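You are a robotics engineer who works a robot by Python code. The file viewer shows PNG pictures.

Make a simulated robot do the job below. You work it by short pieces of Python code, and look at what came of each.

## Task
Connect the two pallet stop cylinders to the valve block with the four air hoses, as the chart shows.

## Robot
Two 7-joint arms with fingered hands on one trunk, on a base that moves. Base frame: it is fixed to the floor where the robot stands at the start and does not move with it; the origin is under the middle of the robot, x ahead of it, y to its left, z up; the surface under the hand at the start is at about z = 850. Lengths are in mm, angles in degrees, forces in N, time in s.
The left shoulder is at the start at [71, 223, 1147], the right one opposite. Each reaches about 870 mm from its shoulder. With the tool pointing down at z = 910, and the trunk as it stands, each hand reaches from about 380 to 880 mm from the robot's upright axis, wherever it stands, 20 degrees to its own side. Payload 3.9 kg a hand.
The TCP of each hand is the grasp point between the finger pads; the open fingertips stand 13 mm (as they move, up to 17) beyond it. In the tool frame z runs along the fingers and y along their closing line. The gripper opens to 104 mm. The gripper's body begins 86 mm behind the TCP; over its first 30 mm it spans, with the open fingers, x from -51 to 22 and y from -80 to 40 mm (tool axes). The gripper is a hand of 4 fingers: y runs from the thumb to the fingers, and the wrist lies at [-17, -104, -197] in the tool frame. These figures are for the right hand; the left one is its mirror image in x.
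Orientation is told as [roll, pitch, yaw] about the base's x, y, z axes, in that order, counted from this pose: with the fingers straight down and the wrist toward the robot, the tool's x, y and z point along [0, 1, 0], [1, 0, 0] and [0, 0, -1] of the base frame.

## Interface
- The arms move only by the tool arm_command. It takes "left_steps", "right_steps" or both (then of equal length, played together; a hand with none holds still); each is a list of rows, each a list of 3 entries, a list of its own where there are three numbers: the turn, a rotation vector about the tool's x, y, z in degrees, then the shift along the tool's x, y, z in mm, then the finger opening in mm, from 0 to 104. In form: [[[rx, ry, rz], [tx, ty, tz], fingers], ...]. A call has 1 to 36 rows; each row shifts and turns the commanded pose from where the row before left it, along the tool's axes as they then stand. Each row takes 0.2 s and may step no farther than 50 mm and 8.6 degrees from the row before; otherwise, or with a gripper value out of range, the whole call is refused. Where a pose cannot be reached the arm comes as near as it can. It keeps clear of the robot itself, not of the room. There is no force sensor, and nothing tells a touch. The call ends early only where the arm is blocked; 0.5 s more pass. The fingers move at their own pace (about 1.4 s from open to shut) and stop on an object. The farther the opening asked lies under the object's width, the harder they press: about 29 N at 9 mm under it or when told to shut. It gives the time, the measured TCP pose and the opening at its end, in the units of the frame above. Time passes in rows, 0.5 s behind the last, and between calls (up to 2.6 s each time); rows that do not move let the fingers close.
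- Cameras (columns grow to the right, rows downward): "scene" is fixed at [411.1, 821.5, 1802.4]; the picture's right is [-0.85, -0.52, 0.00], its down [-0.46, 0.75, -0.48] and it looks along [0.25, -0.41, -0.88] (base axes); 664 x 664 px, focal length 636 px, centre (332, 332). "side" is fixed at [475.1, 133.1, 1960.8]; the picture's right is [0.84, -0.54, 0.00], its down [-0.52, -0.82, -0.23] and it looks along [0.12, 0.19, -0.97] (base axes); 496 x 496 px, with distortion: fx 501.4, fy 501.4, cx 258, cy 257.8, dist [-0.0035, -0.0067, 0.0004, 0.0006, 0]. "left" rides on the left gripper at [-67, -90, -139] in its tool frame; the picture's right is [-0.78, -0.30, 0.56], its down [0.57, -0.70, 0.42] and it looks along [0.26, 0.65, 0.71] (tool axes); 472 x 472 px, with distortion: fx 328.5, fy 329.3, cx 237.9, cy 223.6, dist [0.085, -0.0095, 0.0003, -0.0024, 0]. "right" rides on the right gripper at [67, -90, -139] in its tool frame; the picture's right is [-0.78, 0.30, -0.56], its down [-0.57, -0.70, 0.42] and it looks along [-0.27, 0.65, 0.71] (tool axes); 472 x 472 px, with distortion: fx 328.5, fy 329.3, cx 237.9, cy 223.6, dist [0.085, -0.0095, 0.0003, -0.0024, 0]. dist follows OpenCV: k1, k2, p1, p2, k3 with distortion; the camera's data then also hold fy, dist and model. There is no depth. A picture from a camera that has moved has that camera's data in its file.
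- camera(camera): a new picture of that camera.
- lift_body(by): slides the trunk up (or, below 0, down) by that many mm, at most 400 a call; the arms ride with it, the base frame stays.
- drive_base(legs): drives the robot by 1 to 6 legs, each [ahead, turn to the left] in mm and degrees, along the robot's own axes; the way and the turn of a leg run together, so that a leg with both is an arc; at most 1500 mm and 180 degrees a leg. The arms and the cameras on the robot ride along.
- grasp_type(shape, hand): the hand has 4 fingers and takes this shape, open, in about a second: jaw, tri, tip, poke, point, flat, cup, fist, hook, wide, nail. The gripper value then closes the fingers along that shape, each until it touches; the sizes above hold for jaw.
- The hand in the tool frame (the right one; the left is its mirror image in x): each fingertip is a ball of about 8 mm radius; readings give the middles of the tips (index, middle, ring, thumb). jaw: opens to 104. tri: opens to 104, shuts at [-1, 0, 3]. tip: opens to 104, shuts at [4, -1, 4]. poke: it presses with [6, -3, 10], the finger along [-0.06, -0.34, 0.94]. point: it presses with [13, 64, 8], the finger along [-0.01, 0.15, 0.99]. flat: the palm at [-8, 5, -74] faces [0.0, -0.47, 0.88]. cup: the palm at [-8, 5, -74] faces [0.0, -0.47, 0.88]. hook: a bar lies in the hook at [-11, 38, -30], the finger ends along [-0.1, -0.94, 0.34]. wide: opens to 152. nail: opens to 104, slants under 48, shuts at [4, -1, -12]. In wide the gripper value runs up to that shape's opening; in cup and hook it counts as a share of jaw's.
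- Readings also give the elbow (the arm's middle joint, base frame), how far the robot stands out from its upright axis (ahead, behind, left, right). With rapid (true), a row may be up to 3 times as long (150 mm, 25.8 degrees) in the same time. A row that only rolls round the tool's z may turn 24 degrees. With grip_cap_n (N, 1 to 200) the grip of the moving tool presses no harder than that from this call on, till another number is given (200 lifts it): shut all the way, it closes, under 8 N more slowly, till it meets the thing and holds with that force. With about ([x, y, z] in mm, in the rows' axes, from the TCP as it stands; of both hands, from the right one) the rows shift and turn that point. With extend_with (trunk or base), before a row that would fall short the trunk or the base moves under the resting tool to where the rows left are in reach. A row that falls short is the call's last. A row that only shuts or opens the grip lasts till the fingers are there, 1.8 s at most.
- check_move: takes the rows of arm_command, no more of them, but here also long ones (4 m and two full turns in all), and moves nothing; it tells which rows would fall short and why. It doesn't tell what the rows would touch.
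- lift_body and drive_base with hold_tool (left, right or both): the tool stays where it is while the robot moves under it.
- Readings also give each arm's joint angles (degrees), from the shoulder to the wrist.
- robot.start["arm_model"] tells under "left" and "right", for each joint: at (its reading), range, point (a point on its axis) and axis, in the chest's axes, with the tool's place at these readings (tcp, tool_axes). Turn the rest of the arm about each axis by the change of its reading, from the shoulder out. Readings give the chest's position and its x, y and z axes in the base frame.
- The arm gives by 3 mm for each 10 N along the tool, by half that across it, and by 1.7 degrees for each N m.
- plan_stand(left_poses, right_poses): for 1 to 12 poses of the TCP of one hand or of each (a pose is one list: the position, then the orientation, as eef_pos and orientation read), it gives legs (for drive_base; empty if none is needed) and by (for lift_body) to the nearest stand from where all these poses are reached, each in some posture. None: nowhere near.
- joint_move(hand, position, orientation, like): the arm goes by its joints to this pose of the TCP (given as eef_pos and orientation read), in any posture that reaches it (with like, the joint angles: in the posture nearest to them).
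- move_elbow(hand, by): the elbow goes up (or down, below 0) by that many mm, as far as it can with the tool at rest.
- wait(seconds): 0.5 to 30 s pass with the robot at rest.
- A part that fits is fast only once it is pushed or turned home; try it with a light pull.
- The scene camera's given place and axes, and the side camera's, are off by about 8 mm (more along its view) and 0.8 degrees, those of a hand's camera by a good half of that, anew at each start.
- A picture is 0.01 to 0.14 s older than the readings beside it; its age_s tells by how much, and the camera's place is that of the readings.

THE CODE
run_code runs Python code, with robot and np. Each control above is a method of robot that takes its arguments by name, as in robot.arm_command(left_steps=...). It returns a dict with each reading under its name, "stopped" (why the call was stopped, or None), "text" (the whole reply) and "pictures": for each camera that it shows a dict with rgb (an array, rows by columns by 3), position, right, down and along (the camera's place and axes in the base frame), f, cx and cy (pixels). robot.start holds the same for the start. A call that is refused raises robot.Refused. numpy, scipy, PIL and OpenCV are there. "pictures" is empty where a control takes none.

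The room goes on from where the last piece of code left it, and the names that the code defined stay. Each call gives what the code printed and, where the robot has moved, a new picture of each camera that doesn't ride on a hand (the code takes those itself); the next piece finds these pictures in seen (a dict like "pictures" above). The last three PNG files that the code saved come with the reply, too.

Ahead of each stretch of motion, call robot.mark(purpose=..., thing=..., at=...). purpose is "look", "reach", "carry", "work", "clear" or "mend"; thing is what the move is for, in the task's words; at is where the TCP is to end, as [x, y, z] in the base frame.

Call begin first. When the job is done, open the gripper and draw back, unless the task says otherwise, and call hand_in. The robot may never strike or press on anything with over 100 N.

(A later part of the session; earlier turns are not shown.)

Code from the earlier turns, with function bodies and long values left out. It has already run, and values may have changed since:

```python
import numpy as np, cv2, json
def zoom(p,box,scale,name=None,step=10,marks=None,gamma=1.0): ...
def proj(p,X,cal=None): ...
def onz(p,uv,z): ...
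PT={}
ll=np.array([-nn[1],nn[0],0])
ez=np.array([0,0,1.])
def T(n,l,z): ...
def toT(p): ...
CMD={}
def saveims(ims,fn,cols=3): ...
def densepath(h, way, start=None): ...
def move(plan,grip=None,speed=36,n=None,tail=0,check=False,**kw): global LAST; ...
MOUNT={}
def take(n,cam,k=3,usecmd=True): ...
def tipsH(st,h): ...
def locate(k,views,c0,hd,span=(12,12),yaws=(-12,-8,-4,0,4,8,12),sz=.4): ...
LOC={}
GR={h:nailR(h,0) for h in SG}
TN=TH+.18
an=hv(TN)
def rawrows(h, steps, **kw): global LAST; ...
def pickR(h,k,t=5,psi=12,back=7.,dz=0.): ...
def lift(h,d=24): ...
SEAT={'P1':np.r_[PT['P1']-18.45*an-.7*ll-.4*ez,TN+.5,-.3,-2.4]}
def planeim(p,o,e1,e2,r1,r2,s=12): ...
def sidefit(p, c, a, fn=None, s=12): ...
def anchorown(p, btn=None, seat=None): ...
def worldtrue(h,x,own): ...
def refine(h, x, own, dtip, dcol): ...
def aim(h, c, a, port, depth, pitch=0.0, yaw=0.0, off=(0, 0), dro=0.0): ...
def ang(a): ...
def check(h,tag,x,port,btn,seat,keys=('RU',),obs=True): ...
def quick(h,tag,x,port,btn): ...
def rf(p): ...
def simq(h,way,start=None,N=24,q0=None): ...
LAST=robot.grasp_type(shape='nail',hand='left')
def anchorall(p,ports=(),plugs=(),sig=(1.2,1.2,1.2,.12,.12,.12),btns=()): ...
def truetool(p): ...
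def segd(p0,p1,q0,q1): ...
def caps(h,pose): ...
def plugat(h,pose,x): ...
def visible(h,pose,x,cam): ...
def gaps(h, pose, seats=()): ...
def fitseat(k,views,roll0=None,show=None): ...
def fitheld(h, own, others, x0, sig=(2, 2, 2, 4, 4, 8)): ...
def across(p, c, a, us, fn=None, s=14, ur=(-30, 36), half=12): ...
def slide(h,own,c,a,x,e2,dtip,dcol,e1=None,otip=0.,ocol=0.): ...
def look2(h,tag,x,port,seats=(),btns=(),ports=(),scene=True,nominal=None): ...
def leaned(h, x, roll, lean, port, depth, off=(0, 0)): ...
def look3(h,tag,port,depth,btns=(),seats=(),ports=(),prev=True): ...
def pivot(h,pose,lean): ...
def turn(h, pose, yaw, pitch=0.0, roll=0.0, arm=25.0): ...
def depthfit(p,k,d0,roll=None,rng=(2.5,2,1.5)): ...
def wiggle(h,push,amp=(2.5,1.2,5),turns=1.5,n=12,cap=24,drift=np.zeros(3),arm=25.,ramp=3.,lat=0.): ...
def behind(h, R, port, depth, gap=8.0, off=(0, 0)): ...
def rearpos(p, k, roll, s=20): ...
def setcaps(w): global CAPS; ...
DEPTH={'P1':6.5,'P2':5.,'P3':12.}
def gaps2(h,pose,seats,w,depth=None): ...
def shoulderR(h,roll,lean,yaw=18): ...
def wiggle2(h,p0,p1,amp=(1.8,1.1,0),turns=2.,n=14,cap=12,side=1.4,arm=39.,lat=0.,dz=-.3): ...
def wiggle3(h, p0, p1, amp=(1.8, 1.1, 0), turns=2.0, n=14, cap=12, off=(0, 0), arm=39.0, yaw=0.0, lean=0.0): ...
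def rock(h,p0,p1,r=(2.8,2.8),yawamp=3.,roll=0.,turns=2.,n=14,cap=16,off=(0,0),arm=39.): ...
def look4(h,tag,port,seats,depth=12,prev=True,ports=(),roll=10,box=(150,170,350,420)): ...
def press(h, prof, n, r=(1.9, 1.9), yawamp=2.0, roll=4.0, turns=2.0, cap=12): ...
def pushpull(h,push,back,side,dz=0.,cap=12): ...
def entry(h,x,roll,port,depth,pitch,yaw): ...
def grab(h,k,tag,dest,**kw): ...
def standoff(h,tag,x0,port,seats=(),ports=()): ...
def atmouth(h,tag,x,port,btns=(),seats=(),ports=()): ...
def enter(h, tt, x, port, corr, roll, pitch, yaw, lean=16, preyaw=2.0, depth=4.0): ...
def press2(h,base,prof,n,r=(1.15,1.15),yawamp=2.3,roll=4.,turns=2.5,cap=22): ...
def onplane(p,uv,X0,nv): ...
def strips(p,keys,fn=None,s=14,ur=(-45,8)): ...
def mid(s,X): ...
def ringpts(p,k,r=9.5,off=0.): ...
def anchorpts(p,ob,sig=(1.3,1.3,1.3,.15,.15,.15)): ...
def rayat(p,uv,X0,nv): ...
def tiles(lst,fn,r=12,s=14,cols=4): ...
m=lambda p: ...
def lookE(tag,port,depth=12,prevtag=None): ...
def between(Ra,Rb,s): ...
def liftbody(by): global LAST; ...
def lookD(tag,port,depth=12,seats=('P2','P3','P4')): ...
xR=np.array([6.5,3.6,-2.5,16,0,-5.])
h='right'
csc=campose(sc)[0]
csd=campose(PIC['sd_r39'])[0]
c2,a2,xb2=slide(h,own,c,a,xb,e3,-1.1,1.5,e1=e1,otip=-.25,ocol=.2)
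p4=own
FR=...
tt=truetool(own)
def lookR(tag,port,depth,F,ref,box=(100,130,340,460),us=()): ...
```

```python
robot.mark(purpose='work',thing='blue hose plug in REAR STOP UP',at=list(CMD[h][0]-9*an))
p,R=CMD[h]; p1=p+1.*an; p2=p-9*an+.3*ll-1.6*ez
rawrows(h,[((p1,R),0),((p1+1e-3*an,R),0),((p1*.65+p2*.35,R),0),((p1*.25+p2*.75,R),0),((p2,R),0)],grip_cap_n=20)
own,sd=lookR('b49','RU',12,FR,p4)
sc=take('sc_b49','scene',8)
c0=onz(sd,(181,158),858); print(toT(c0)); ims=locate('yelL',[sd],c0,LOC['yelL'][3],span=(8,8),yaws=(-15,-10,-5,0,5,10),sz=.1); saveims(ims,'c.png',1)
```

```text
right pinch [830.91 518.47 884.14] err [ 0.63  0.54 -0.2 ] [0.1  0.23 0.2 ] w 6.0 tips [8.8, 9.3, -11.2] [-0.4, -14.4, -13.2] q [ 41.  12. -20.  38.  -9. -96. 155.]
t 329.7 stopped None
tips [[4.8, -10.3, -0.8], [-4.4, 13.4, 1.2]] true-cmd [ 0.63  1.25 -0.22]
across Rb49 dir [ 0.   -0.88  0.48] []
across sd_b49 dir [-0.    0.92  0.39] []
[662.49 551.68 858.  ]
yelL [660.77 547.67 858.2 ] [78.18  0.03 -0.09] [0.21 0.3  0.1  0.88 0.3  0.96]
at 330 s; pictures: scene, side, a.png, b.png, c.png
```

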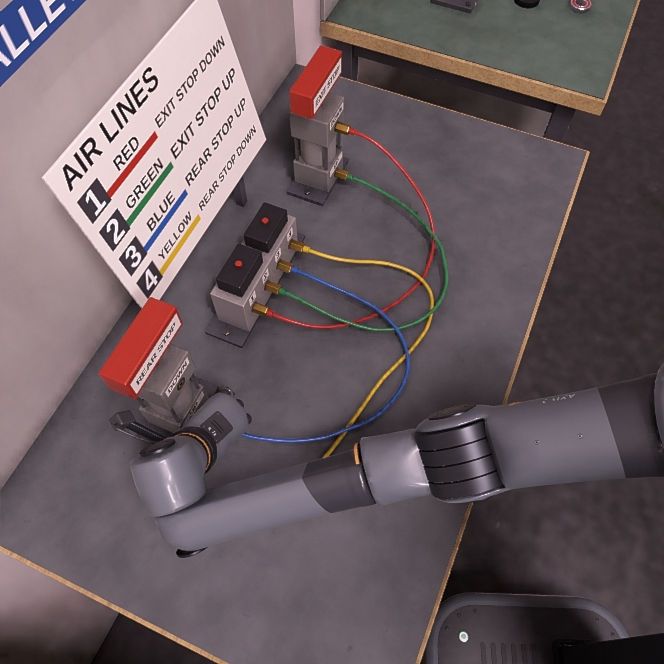

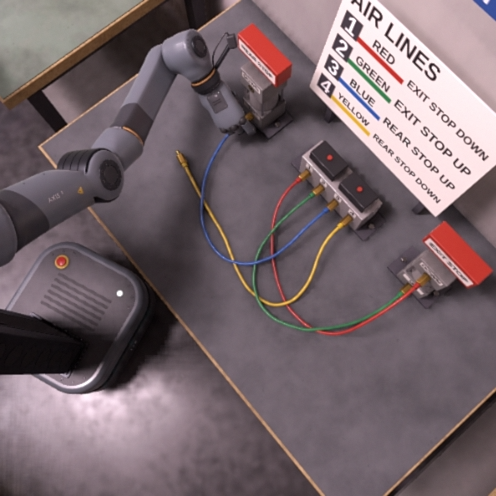

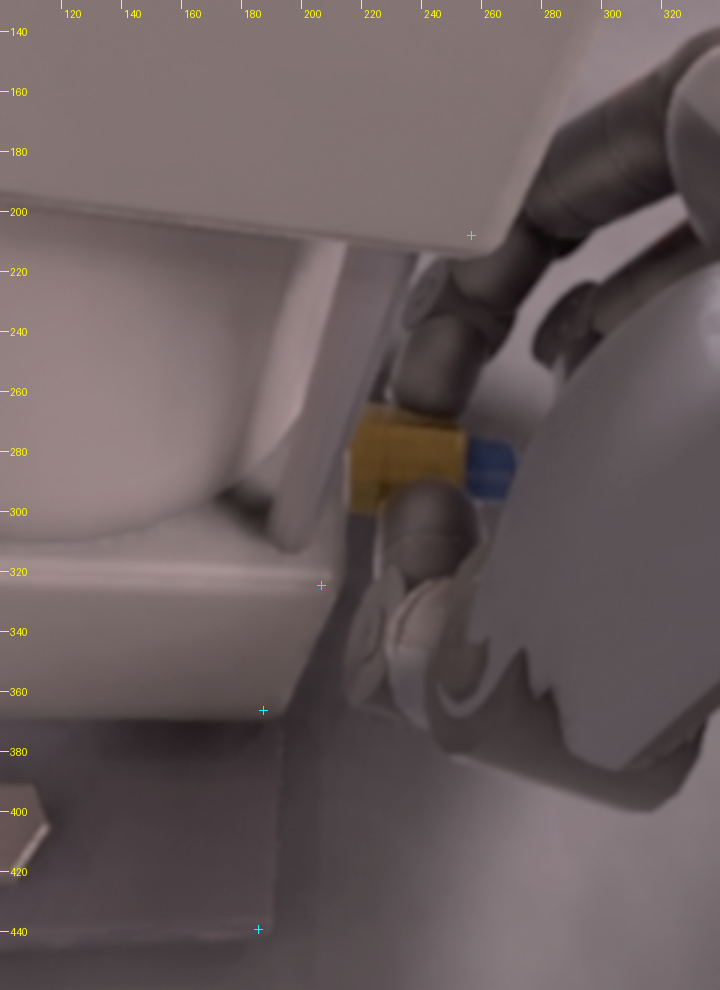

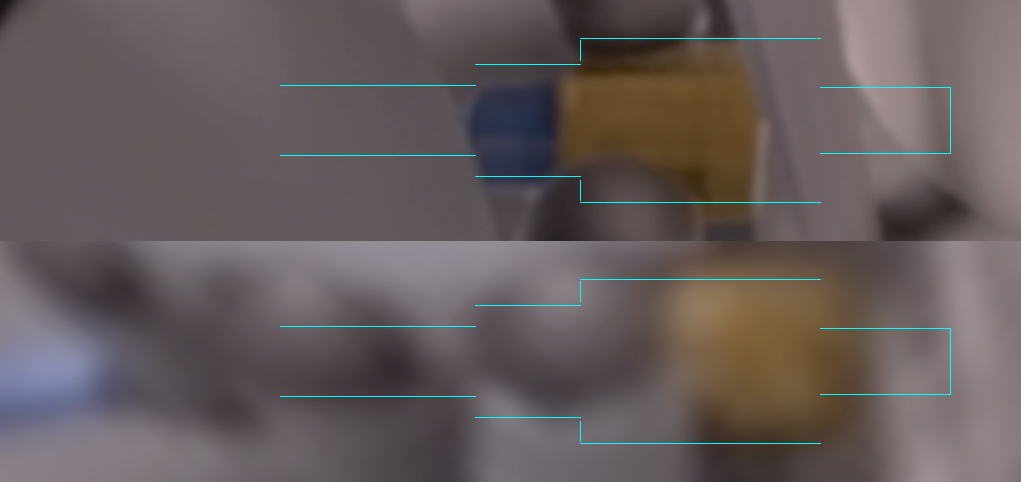

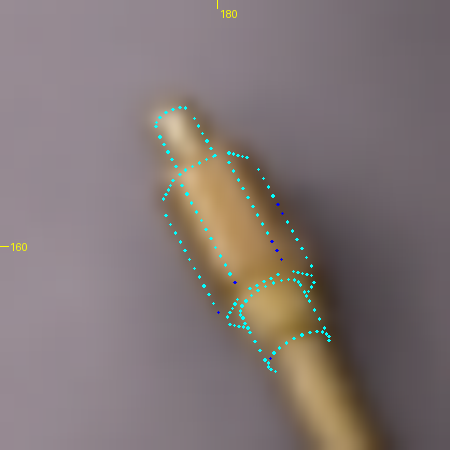

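```python
DEPTH['RU']=12.; SEAT['RU']=np.r_[PT['RU']-13*an,TN,.3,-15.]
p,R=CMD[h]; up=(R@GR[h].T)@ez; hov=pickR(h,'yelL',dz=28,back=8)
way=[(p+30*up-10*an,R),(T(755,530,915),between(R,hov[1],.4)),(hov[0]+T(25,0,22),between(R,hov[1],.88)),hov]
simq(h,way,N=12); f,L=densepath(h,way)
for u in np.linspace(0,.6,7): print(round(u,2),gaps2(h,f(u),['RU'],24))
robot.mark(purpose='clear',thing='blue hose plug in REAR STOP UP',at=list(way[0][0]))
rawrows(h,[((p+.6*an,R),0),((p+.6*an,R),24)])
robot.mark(purpose='reach',thing='yellow hose free plug',at=list(hov[0]))
move({h:way},grip={h:lambda u:24+2*min(1,u*2)})
own=take('Ry50',h,10,usecmd=False); sc=take('sc_y50','scene',16); sd=take('sd_y50','side',16)
zoom(own,(0,0,472,472),1.8,'b.png',step=50,gamma=.7)
a=strips(sc,['P3','RU'],s=10); b=strips(sd,['P3','RU'],s=10); saveims([x for pr in zip(a,b) for x in pr],'a.png',2)
```

```text
0.25 [  26.   13.  -19.   69.  -17. -107.  142.] 0.0 elbow [ 427.  462. 1083.] tcp [784. 525. 910.]
  0.50 [  13.   20.  -24.   90.  -18. -101.  118.] 0.0 elbow [ 381.  403. 1062.] tcp [748. 531. 915.]
  0.75 [  3.  26. -26. 103. -15. -92. 101.] 0.0 elbow [ 345.  351. 1062.] tcp [709. 535. 906.]
  1.00 [ -6.  35. -30. 112.  -9. -78.  87.] 0.0 elbow [ 311.  298. 1078.] tcp [659. 537. 874.]
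0.0 {'Rlo': (1.5, 6), 'Rrods': (12.3, 7), 'chart': 74.3, 'RU': (3.3, 0)}
0.1 {'chart': 102.9, 'RU': (25.5, 0)}
0.2 {'chart': 126.1, 'RU': (32.2, 0)}
0.3 {'chart': 150.3, 'RU': (36.9, 0)}
0.4 {'chart': 177.1, 'RU': (39.4, 0)}
0.5 {'chart': 204.0, 'RU': (40.3, 0)}
0.6 {'chart': 230.6, 'RU': (41.7, 0)}
right pinch [831.35 518.11 883.54] err [ 0.49  0.17 -0.8 ] [ 0.07  0.13 -0.2 ] w 25.5 tips [8.8, 19.2, -12.4] [0.6, -21.3, -13.0] q [ 42.  12. -20.  38.  -9. -96. 156.]
t 331.3 stopped None
right pinch [659.37 538.8  886.5 ] err [ 0.21 -1.06  0.01] [-0.17  0.11  0.04] w 26.0 tips [8.9, 20.5, -12.0] [0.6, -21.3, -13.0] q [ -4.  40. -34. 112.  -6. -78.  91.]
t 335.2 stopped None
at 335 s; pictures: scene, side, b.png, a.png
```

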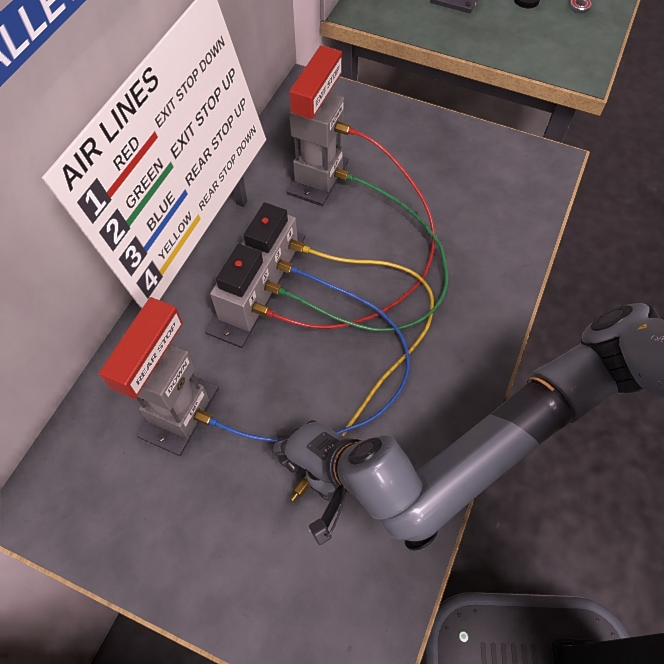

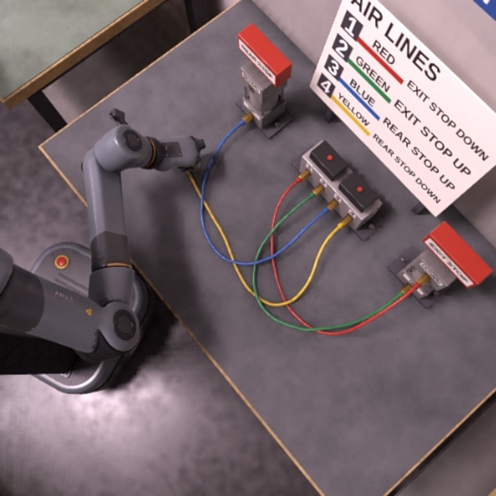

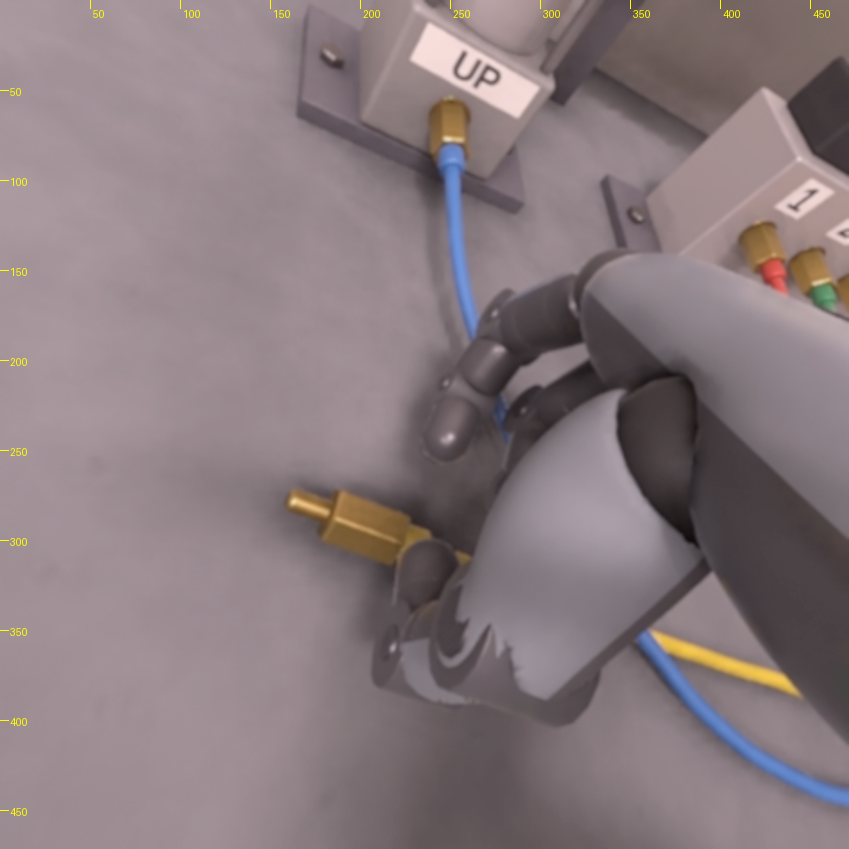

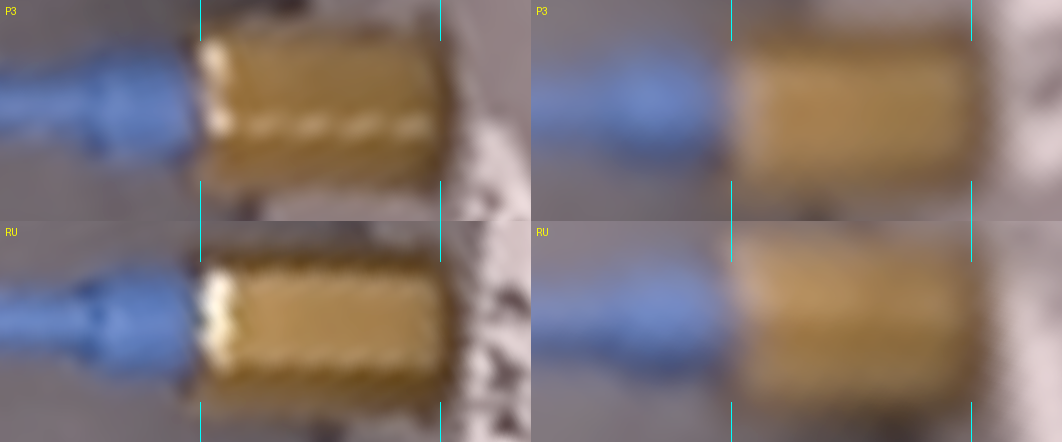

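```python
anchorall(own,(),['RU','P1'],sig=(1.2,1.2,1.2,.12,.12,.12))
im=locate('yelL',[own,sc],LOC['yelL'][:3],LOC['yelL'][3],span=(4,4),yaws=(-4,-2,0,2,4),sz=.1); saveims(im,'b.png',2)
anchorall(own,(),['RU','P1','yelL'],sig=(1.2,1.2,1.2,.12,.12,.12))
tt=truetool(own); print(toT(tt[0]-CMD[h][0]), toT(tt[0]-own['tool'][0]))
if np.linalg.norm(tt[0]-own['tool'][0])<3:
    CMD[h]=tt
    robot.mark(purpose='reach',thing='yellow hose free plug',at=list(pickR(h,'yelL',back=8)[0]))
    xy=grab(h,'yelL','y5',('yellow hose plug to REAR STOP DOWN',entry(h,xR,-7,'RD',-36,19,1)[0]),back=8)
```

```text
anchor Ry50 [('RU', [0.1, 0.1]), ('P1', [0.0, -0.1])] [ 0.42  0.45  0.21 -0.02  0.02  0.  ]
yelL [661.07 548.47 858.19] [77.12 -0.19 -1.22] [0.07 0.09 0.1  0.29 0.28 0.63]
anchor Ry50 [('RU', [0.2, 0.2]), ('P1', [0.1, -0.1]), ('yelL', [-0.1, -0.1])] [ 0.27  0.37  0.22 -0.03  0.03  0.02]
[-0.01 -1.55  0.53] [-0.3  -0.49 -0.19]
right pinch [661.44 543.22 859.22] err [2.13 2.56 0.71] [0.06 0.15 0.2 ] w 26.0 tips [8.9, 20.5, -12.0] [0.6, -21.3, -13.0] q [ -3.  39. -36. 107.  -8. -76.  94.]
t 336.5 stopped None
right pinch [661.32 543.13 859.42] err [2.01 2.48 0.91] [0.06 0.15 0.2 ] w 14.5 tips [8.2, 12.0, -13.1] [0.0, -15.6, -13.6] q [ -3.  39. -36. 107.  -8. -76.  94.]
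t 337.8 stopped None
Ry51 plug [ 5.96  2.72 -0.65 11.45 -8.49 -6.66] sd [0.22 0.38 0.55 0.44 0.72 0.68] tip [30.19  7.63 -4.34]
   fingertips [[4.2, -13.0, 1.1], [-4.0, 14.6, 1.6]] w 14.5
right pinch [658.22 542.54 883.82] err [-1.09  1.89  1.31] [0.06 0.15 0.2 ] w 10.7 tips [7.9, 10.1, -11.9] [0.8, -16.1, -13.0] q [ -4.  40. -34. 111.  -6. -79.  92.]
t 338.9 stopped None
Ry52 plug [ 4.58  1.04 -7.74 11.88 -4.3  -5.74] sd [0.25 0.44 0.67 0.42 0.68 0.76] tip [28.98  6.17 -9.61]
   fingertips [[3.9, -11.1, -0.1], [-3.2, 15.1, 1.0]] w 10.7
at 339 s; pictures: scene, side, b.png, a.png
```

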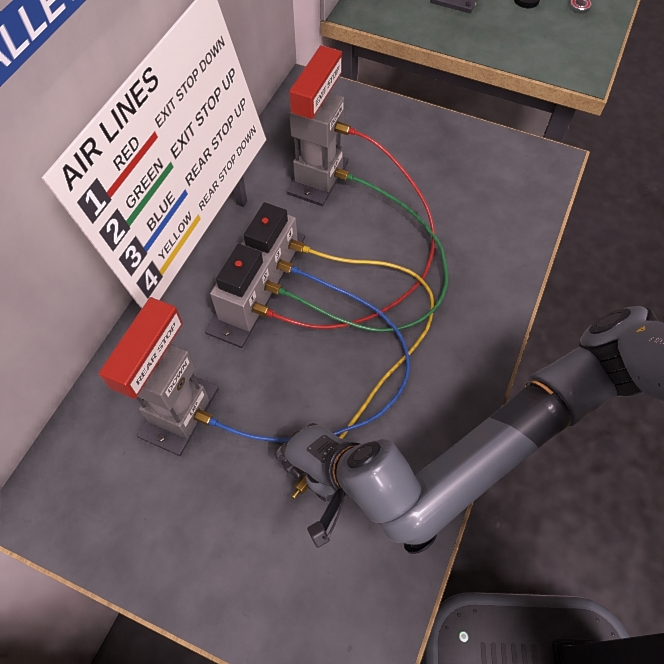

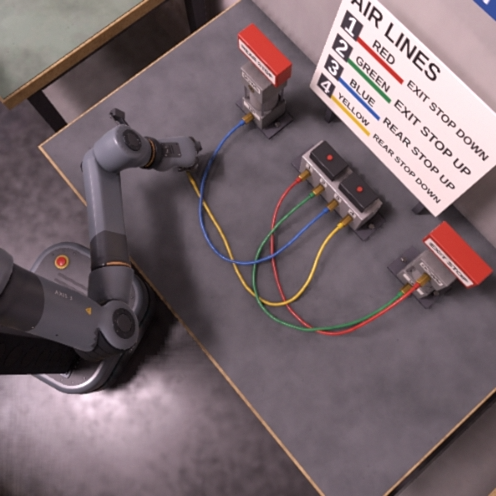

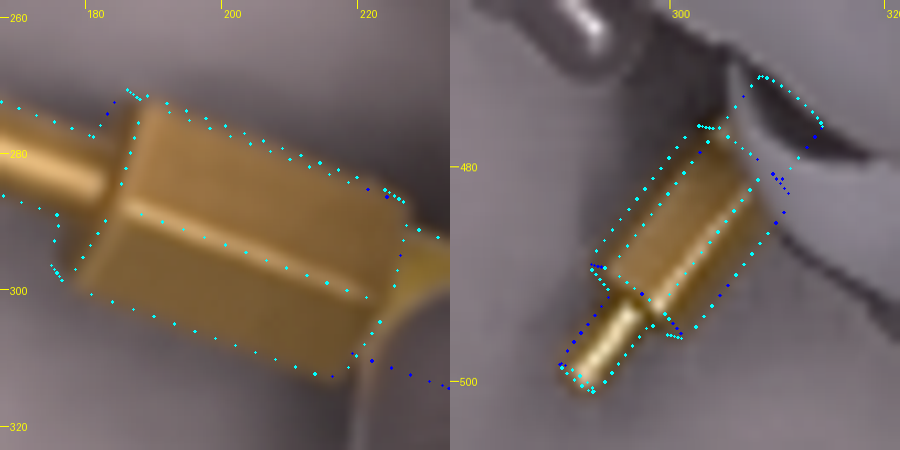

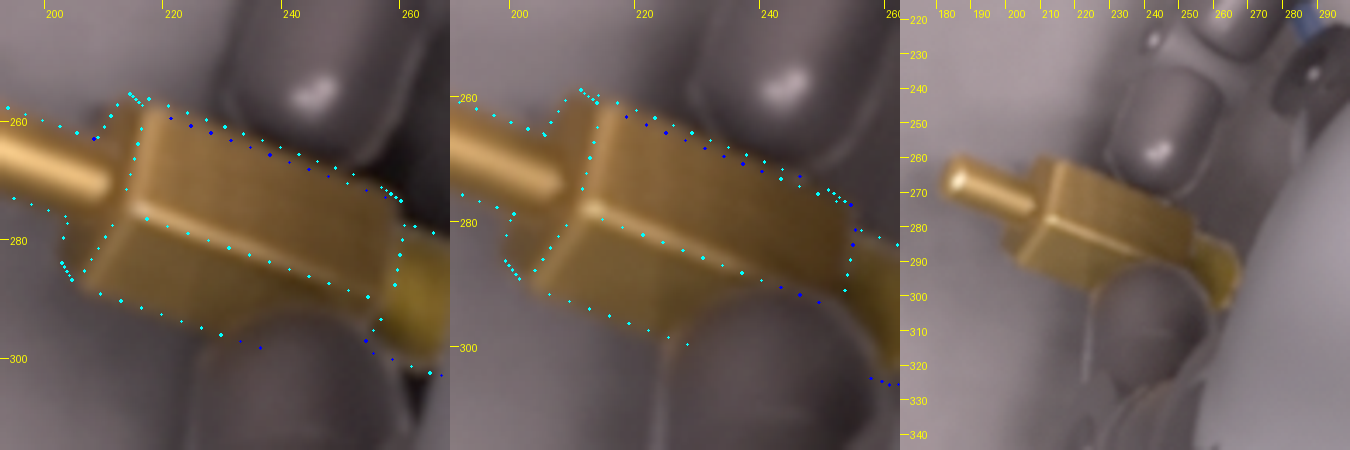

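```python
xy0=np.array([6.2,3.2,-4.5,17.,-1,-8.]); p,R=CMD[h]
SO=entry(h,xy0,-7,'RD',-37,19,1); SO=(SO[0]+8*ez,SO[1])
A=(T(690,556,882),between(R,SO[1],.5)); W0=(T(668,552,878),between(R,SO[1],.22))
rest=[(T(715,540,995),between(R,SO[1],.8)),(SO[0]-32*an+5*ll+4*ez,between(R,SO[1],.96)),SO]
simq(h,[W0,A],N=6); simq(h,[(a_-110*ez,b_) for a_,b_ in rest],start=A,N=12)
print(gaps2(h,SO,[],10),np.array(visible(h,SO,xy0,csd)),np.array(visible(h,SO,xy0,csc)))
robot.mark(purpose='carry',thing='yellow hose plug to REAR STOP DOWN',at=list(SO[0]))
move({h:[W0,A]},grip_cap_n=13)
w=LAST['right_gripper_width']
if w>6.5:
    liftbody(110)
    move({h:rest})
    own,c,a,xy,e1,e2=standoff(h,'y53',xy0,'RD',seats=['P1','P2','RU'],ports=['RD'])
```

```text
0.50 [  1.  29. -34. 105. -15. -91. 107.] 0.0 elbow [ 332.  338. 1063.] tcp [670. 553. 879.]
  1.00 [   6.   19.  -30.   95.  -22. -100.  120.] 0.0 elbow [ 343.  393. 1050.] tcp [690. 556. 882.]
  0.25 [   9.   14.  -27.   90.  -24. -104.  128.] 0.0 elbow [ 348.  418. 1049.] tcp [697. 551. 885.]
  0.50 [  13.    9.  -22.   83.  -27. -106.  134.] 0.0 elbow [ 357.  447. 1050.] tcp [712. 542. 885.]
  0.75 [  19.    6.  -14.   72.  -28. -106.  142.] 0.0 elbow [ 380.  475. 1061.] tcp [740. 525. 881.]
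  1.00 [  29.    6.   -9.   56.  -27. -101.  147.] 0.0 elbow [ 420.  499. 1085.] tcp [783. 516. 876.]
{'chart': 147.8} [18.2 12.6  6.  -1.4 -1.2] [  6.5   1.7  -4.2 -11.1  -7.5]
right pinch [690.92 559.29 894.12] err [ 0.44  1.29 -0.4 ] [ 0.01 -0.1  -0.16] w 7.7 tips [7.7, 10.0, -11.3] [-0.5, -14.6, -13.2] q [   7.   20.  -32.   95.  -20. -100.  122.]
t 340.8 stopped None
lifted 109.90000000000009
left pinch [ 395.94 1055.03 1073.56] err [ 1.93  4.49 -0.59] [-0.41  0.08 -0.14] w 24.2 tips [-9.3, 18.7, -11.2] [-1.0, -21.0, -12.5] q [-16.  42. -23. 132.  -4. -84.  86.]
right pinch [ 690.87  560.55 1003.53] err [ 0.42  2.6  -0.9 ] [ 0.29 -0.16 -0.05] w 7.8 tips [7.7, 10.0, -11.3] [0.0, -15.1, -14.0] q [   7.   21.  -32.   95.  -19. -100.  122.]
t 342.6 stopped None
right pinch [781.15 517.49 997.93] err [-1.85  0.02 -0.28] [0.18 0.23 0.21] w 7.8 tips [7.7, 10.0, -11.3] [0.0, -15.1, -14.0] q [  28.   10.  -16.   59.  -18. -104.  150.]
t 344.9 stopped None
anchor Ry53 [('RD', [-0.2, 0.0]), ('P1', [0.4, -0.2]), ('P2', [0.1, 0.3]), ('RU', [0.9, -0.5])] [-1.22 -0.83 -0.28  0.12  0.19 -0.02]
true-cmd [-0.71  0.44  0.56] true-read [ 0.84 -0.78  0.73] tips [[3.7, -11.0, -0.7], [-4.0, 14.1, 2.0]]
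[ 4.78  2.72 -5.81 13.16 -2.77  0.03] tip [-38.41  -1.61   6.1 ] (-3.1, 17.3)
across Ry53 dir [-0.2  -0.83  0.52] [(17, -0.04, 5.8), (19, -0.01, 6.0), (21, -0.02, 6.2), (23, -0.05, 6.4)]
across sc_y53 dir [-0.13 -0.96  0.25] [(17, 0.81, 5.3), (19, 0.09, 5.4), (21, -0.44, 5.8), (23, -0.87, 6.6)]
at 345 s; pictures: scene, side, a.png, b.png
```

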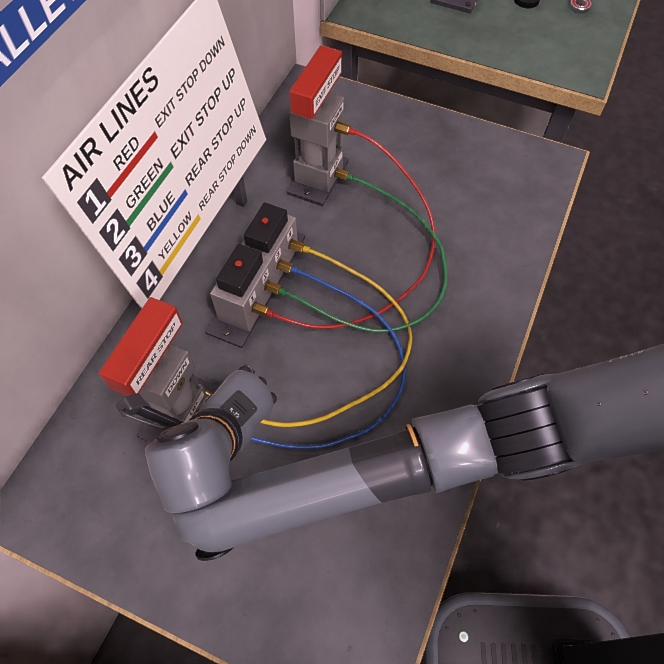

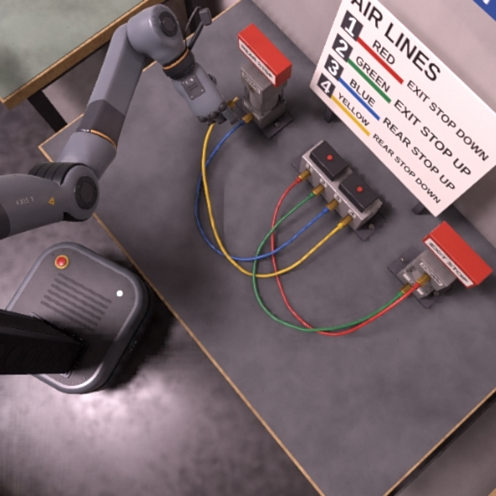

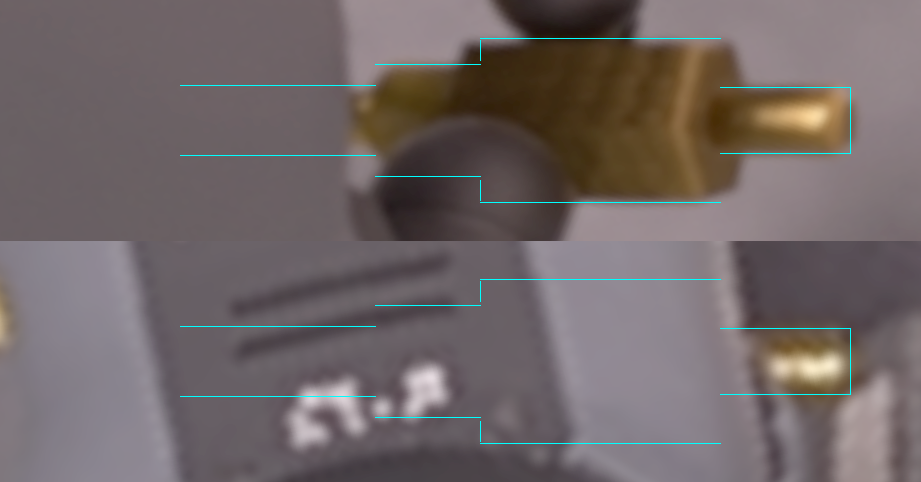

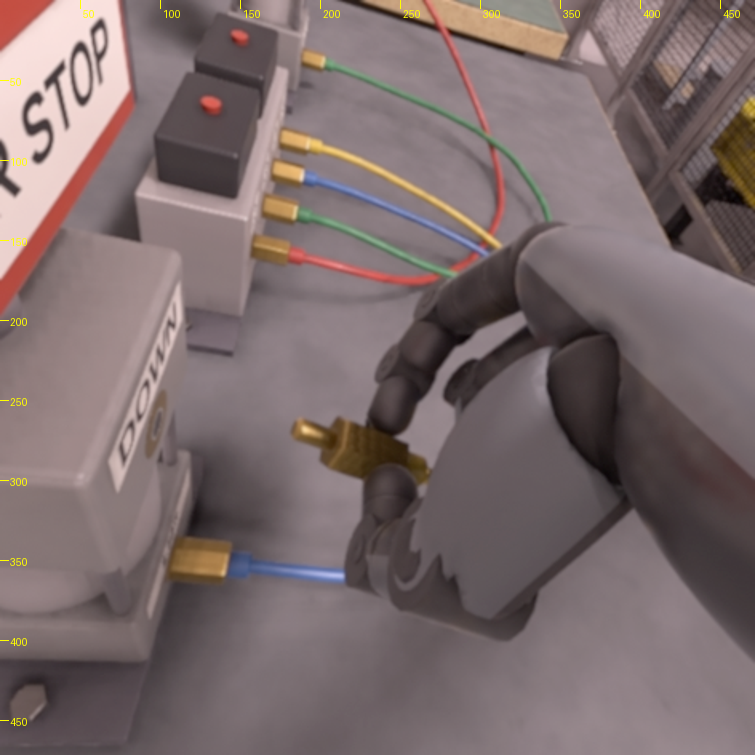

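```python
own=take('Ry53',h,14,usecmd=False); anchorall(own,['RD'],['P1','P2','RU'],sig=(1.3,1.3,1.3,.15,.15,.15))
sc=take('sc_y53','scene',16); sd=take('sd_y53','side',20)
tt=truetool(own); print('true-cmd',toT(tt[0]-CMD[h][0]),'true-read',toT(tt[0]-own['tool'][0]))
c,a,xy,ims=fitheld(h,own,[],xy,sig=(1.,1.,1.,3,3,8)); print(xy,'tip',toT(c+25*a-PT['RD']),ang(a))
i1,e1,o1=across(own,c,a,(17,19,21,23),s=10,ur=(-80,32)); i2,e2,o2=across(sc,c,a,(19,21,23),s=10,ur=(-80,32)); i3,e3,o3=across(sd,c,a,(6,8,10,17,19,21,23),s=10,ur=(-80,32)); saveims([i1,i2,i3],'a.png',1)
a1=np.array(zoom(own,(72,235,122,295),9,None,step=5,gamma=.8,marks=ringpts(own,'RD',10)))
uv=proj(sd,PT['RD']); a4=np.array(zoom(sd,(int(uv[0])-35,int(uv[1])-15,int(uv[0])+15,int(uv[1])+45),9,None,gamma=.7,marks=[uv,proj(sd,PT['RU'])]))
saveims([a1,a4],'b.png',2)
tiles([(own,(50,300)),(own,(62,358)),(own,(110,160)),(own,(18,438)),(own,(80,464)),(own,(92,411))],'c.png',r=16,s=12,cols=3)
```

```text
anchor Ry53 [('RD', [-0.2, 0.0]), ('P1', [0.4, -0.2]), ('P2', [0.1, 0.3]), ('RU', [0.9, -0.5])] [-1.24 -0.83 -0.26  0.12  0.19 -0.03]
true-cmd [-0.7   0.41  0.55] true-read [ 0.84 -0.81  0.72]
[ 4.29  1.72 -7.33 13.27 -2.81 -0.23] tip [-38.62  -2.6    4.47] (-3.0, 17.3)
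across Ry53 dir [-0.2  -0.83  0.52] [(17, -0.08, 5.8), (19, -0.03, 6.0), (21, -0.03, 6.2), (23, -0.04, 6.5)]
across sc_y53 dir [-0.12 -0.96  0.25] [(19, 0.11, 4.0), (21, -1.04, 5.9), (23, -1.19, 6.9)]
across sd_y53 dir [-0.08  0.91  0.4 ] [(6, 1.67, 10.5), (8, 1.68, 10.5), (10, 1.96, 9.8), (17, 2.26, 8.9), (19, 2.27, 9.3), (21, 2.18, 9.4), (23, 2.18, 9.4)]
at 345 s; pictures: a.png, b.png, c.png
```

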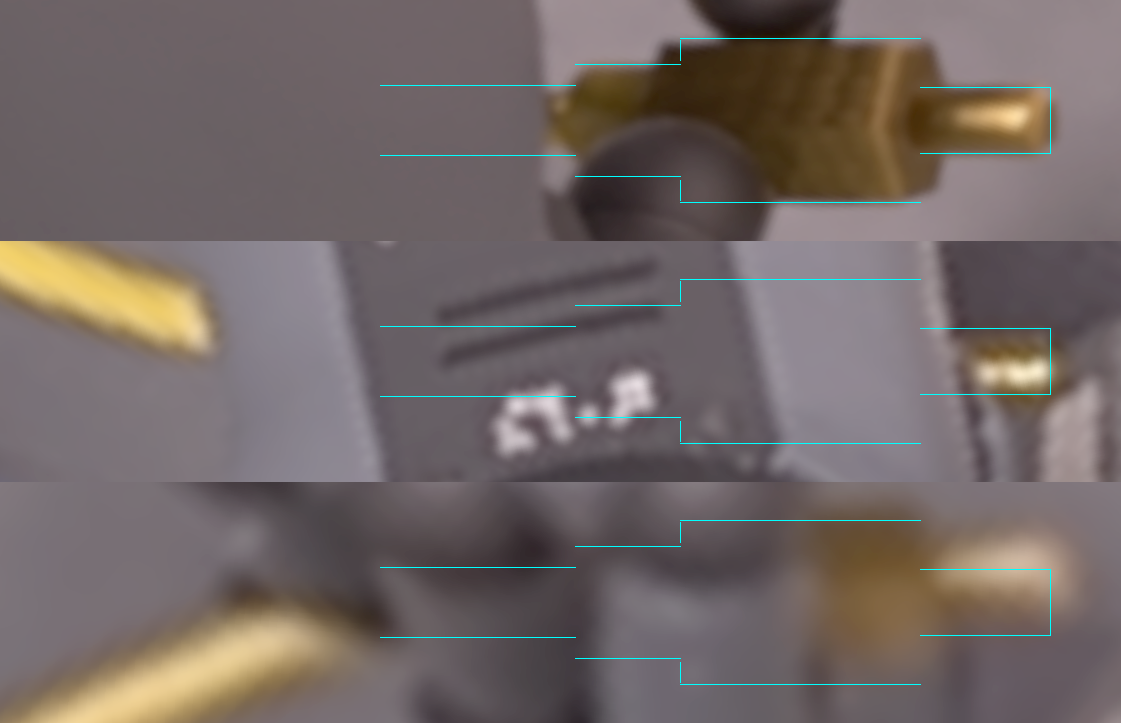

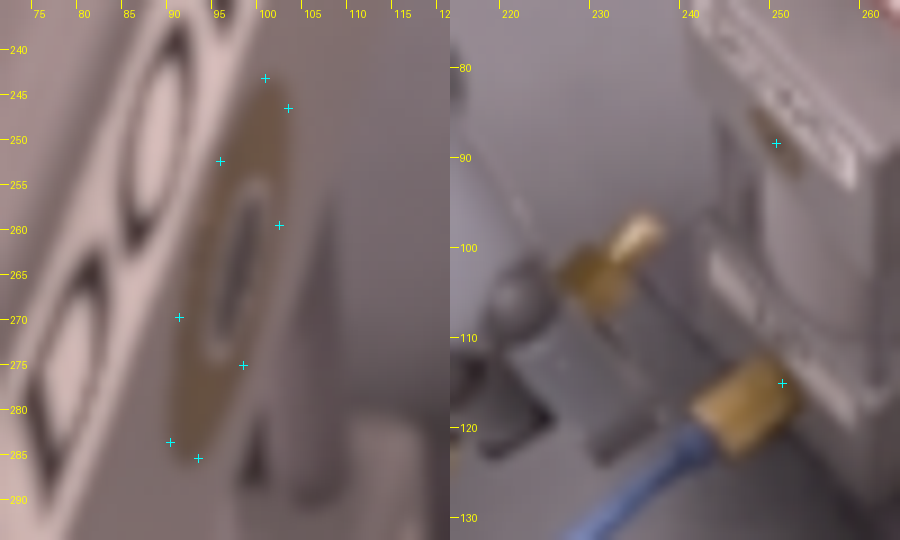

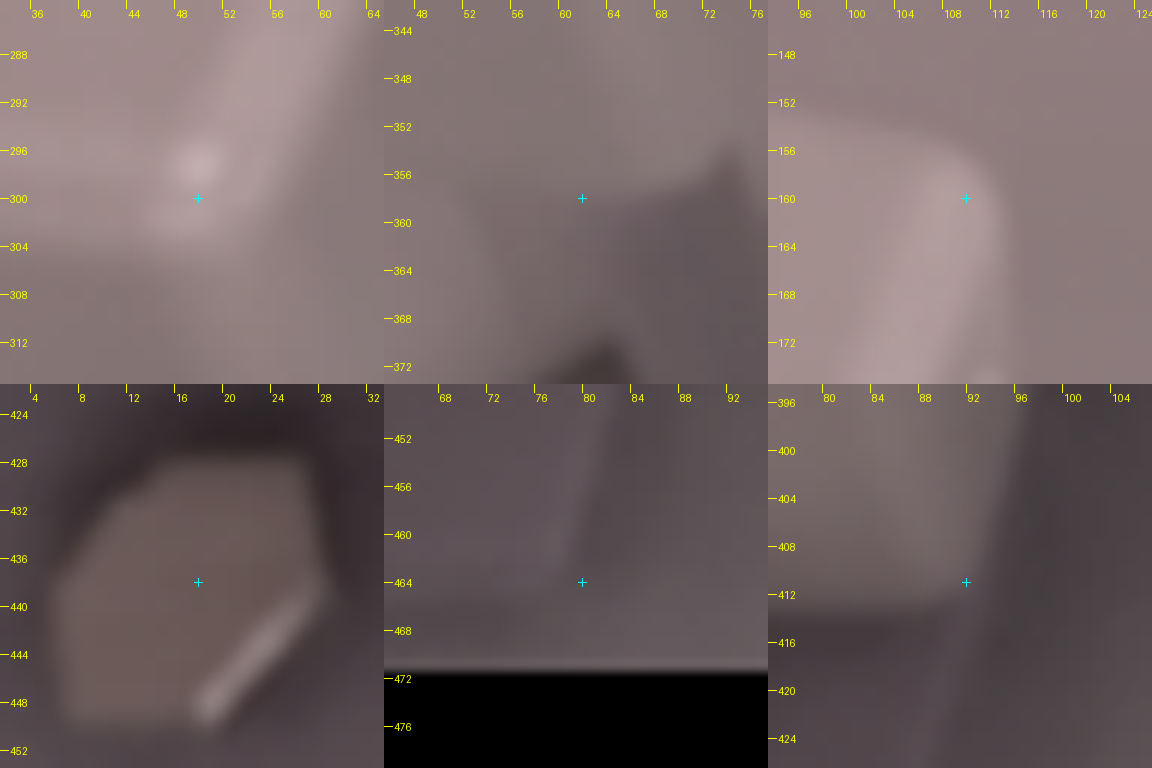

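```python
c2,a2,xy2_=slide(h,own,c,a,xy,e3,2.85,2.4,e1=e1,otip=0.,ocol=0.); print(xy2_,toT(c2+25*a2-PT['RD']),ang(a2))
i1,_,_=across(own,c2,a2,(17,19,21,23),s=10,ur=(-80,32)); i2,_,_=across(sc,c2,a2,(21,23),s=10,ur=(-80,32)); i3,_,o3=across(sd,c2,a2,(6,8,10,17,19,21,23),s=10,ur=(-80,32)); saveims([i1,i2,i3],'a.png',1)
p6=own
FD={'hiTop':onplane(p6,(48,304),T(853,554,1028),ll),'bolt':onplane(p6,(17.5,438.7),T(888,570,863),ez),'plate':onplane(p6,(78,465.5),T(853,580,856),ez),'loBot':onplane(p6,(89,413),T(853,554,861),ll)}
print({k:toT(v).round(1).tolist() for k,v in FD.items()})
for pt in (5,8,11):
    E=aim(h,c2,a2,'RD',-3,pt,1); print(pt,gaps2(h,E,[],9), np.array(visible(h,E,xy2_,csd)),toT(E[0]+E[1]@MOUNT[h][0]))
```

```text
[ 5.35  3.42 -4.67 13.64 -2.09 -0.23] [-38.15  -0.76   7.6 ] (-2.5, 17.9)
across Ry53 dir [-0.2  -0.83  0.52] [(17, -0.06, 5.7), (19, -0.01, 5.9), (21, -0.02, 6.1), (23, -0.04, 6.3)]
across sc_y53 dir [-0.12 -0.96  0.25] [(21, -0.08, 5.9), (23, -0.27, 6.1)]
across sd_y53 dir [-0.09  0.91  0.4 ] [(6, -0.49, 9.3), (8, -0.37, 9.2), (10, -0.63, 8.7), (17, -0.43, 8.9), (19, -0.63, 8.0), (21, -0.68, 7.9), (23, -0.37, 9.2)]
{'hiTop': [854.4, 554.0, 1028.9], 'bolt': [889.2, 569.0, 863.0], 'plate': [851.3, 581.3, 856.0], 'loBot': [853.4, 554.0, 859.2]}
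5 {'Rhi': (12.6, 7), 'chart': 78.9} [ 0.4 -4.8 -9.6 -2.1 -6.1] [ 882.83  602.14 1125.53]
8 {'Rhi': (14.2, 7), 'chart': 87.5} [ 3.6 -1.7 -8.3 -5.2 -8.3] [ 876.03  602.2  1127.11]
11 {'chart': 96.0} [ 6.9  1.4 -5.2 -8.2 -9.3] [ 869.17  602.25 1128.33]
at 345 s; pictures: a.png
```

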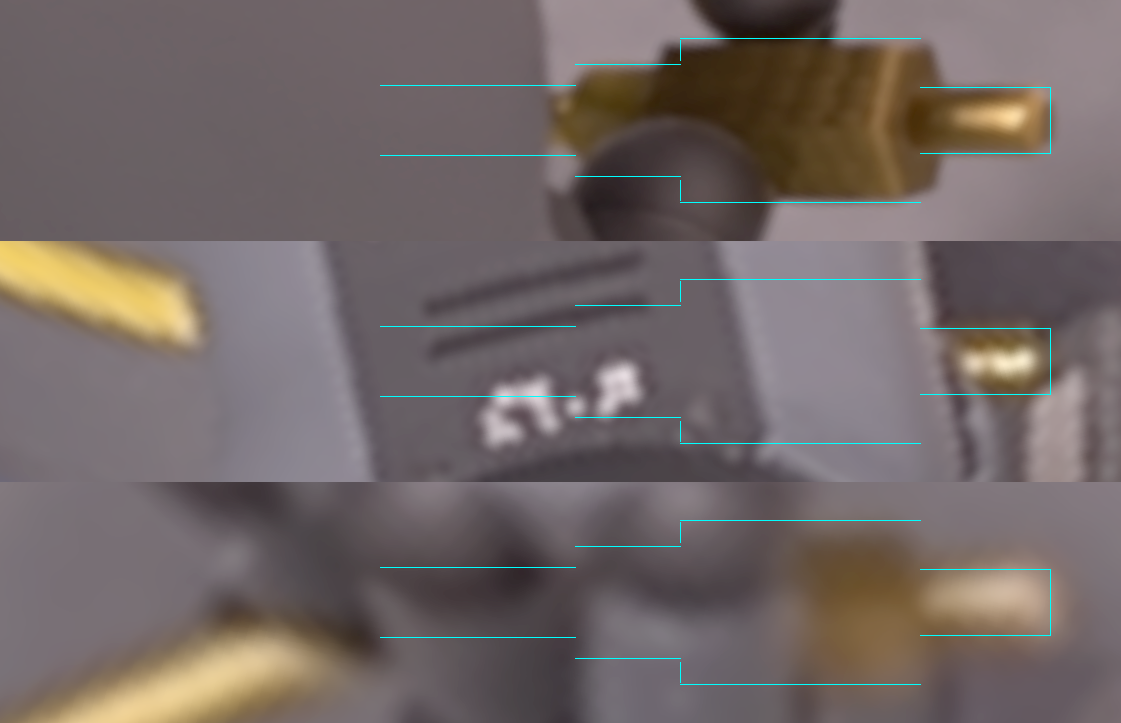

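```python
c2,a2,xy2_=slide(h,own,c,a,xy,e3,2.6,2.2,e1=e1,otip=0.,ocol=0.)
E=aim(h,c2,a2,'RD',-3.5,11,1,off=(-.5,-.5)); W=aim(h,c2,a2,'RD',-16,13,.5,off=(-.5,1.5))
robot.mark(purpose='carry',thing='yellow hose plug to REAR STOP DOWN',at=list(E[0]))
move({h:[W,E]},n=6)
own=take('Ry54',h,12,usecmd=False); own['dev']=p6['dev'].copy(); tt=truetool(own); c,a=plugat(h,tt,xy2_); print('carried anchor',toT(c+25*a-PT['RD']),ang(a),tipsH(LAST,h).round(1).tolist())
sd=take('sd_y54','side',20)
zoom(own,(0,0,472,472),2,'a.png',step=50,gamma=.7,marks=[proj(own,X) for X in FD.values()])
saveims([across(own,c,a,(15,17),s=10,ur=(-70,32))[0],across(sd,c,a,(15,17,19,21),s=10,ur=(-70,32))[0]],'b.png',1)
tiles([(p,proj(p,FD[k])) for p in (p6,own) for k in FD],'c.png',r=16,s=12)
```

```text
right pinch [816.44 517.32 993.35] err [-0.9   1.3  -0.73] [0.24 0.21 0.03] w 7.8 tips [7.7, 10.0, -11.3] [0.0, -15.1, -14.0] q [ 39.  11. -17.  41. -13. -99. 144.]
t 346.5 stopped None
carried anchor [-2.68 -0.   -1.06] (0.8, 11.0) [[3.7, -11.0, -0.7], [-4.0, 14.1, 2.0]]
across Ry54 dir [-0.09 -0.83  0.55] [(15, 0.35, 5.9), (17, 0.4, 5.7)]
across sd_y54 dir [-0.09  0.91  0.4 ] [(15, -2.11, 8.3), (17, -1.49, 7.1), (19, -0.95, 6.7), (21, -0.56, 6.5)]
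at 346 s; pictures: scene, side, a.png, b.png, c.png
```

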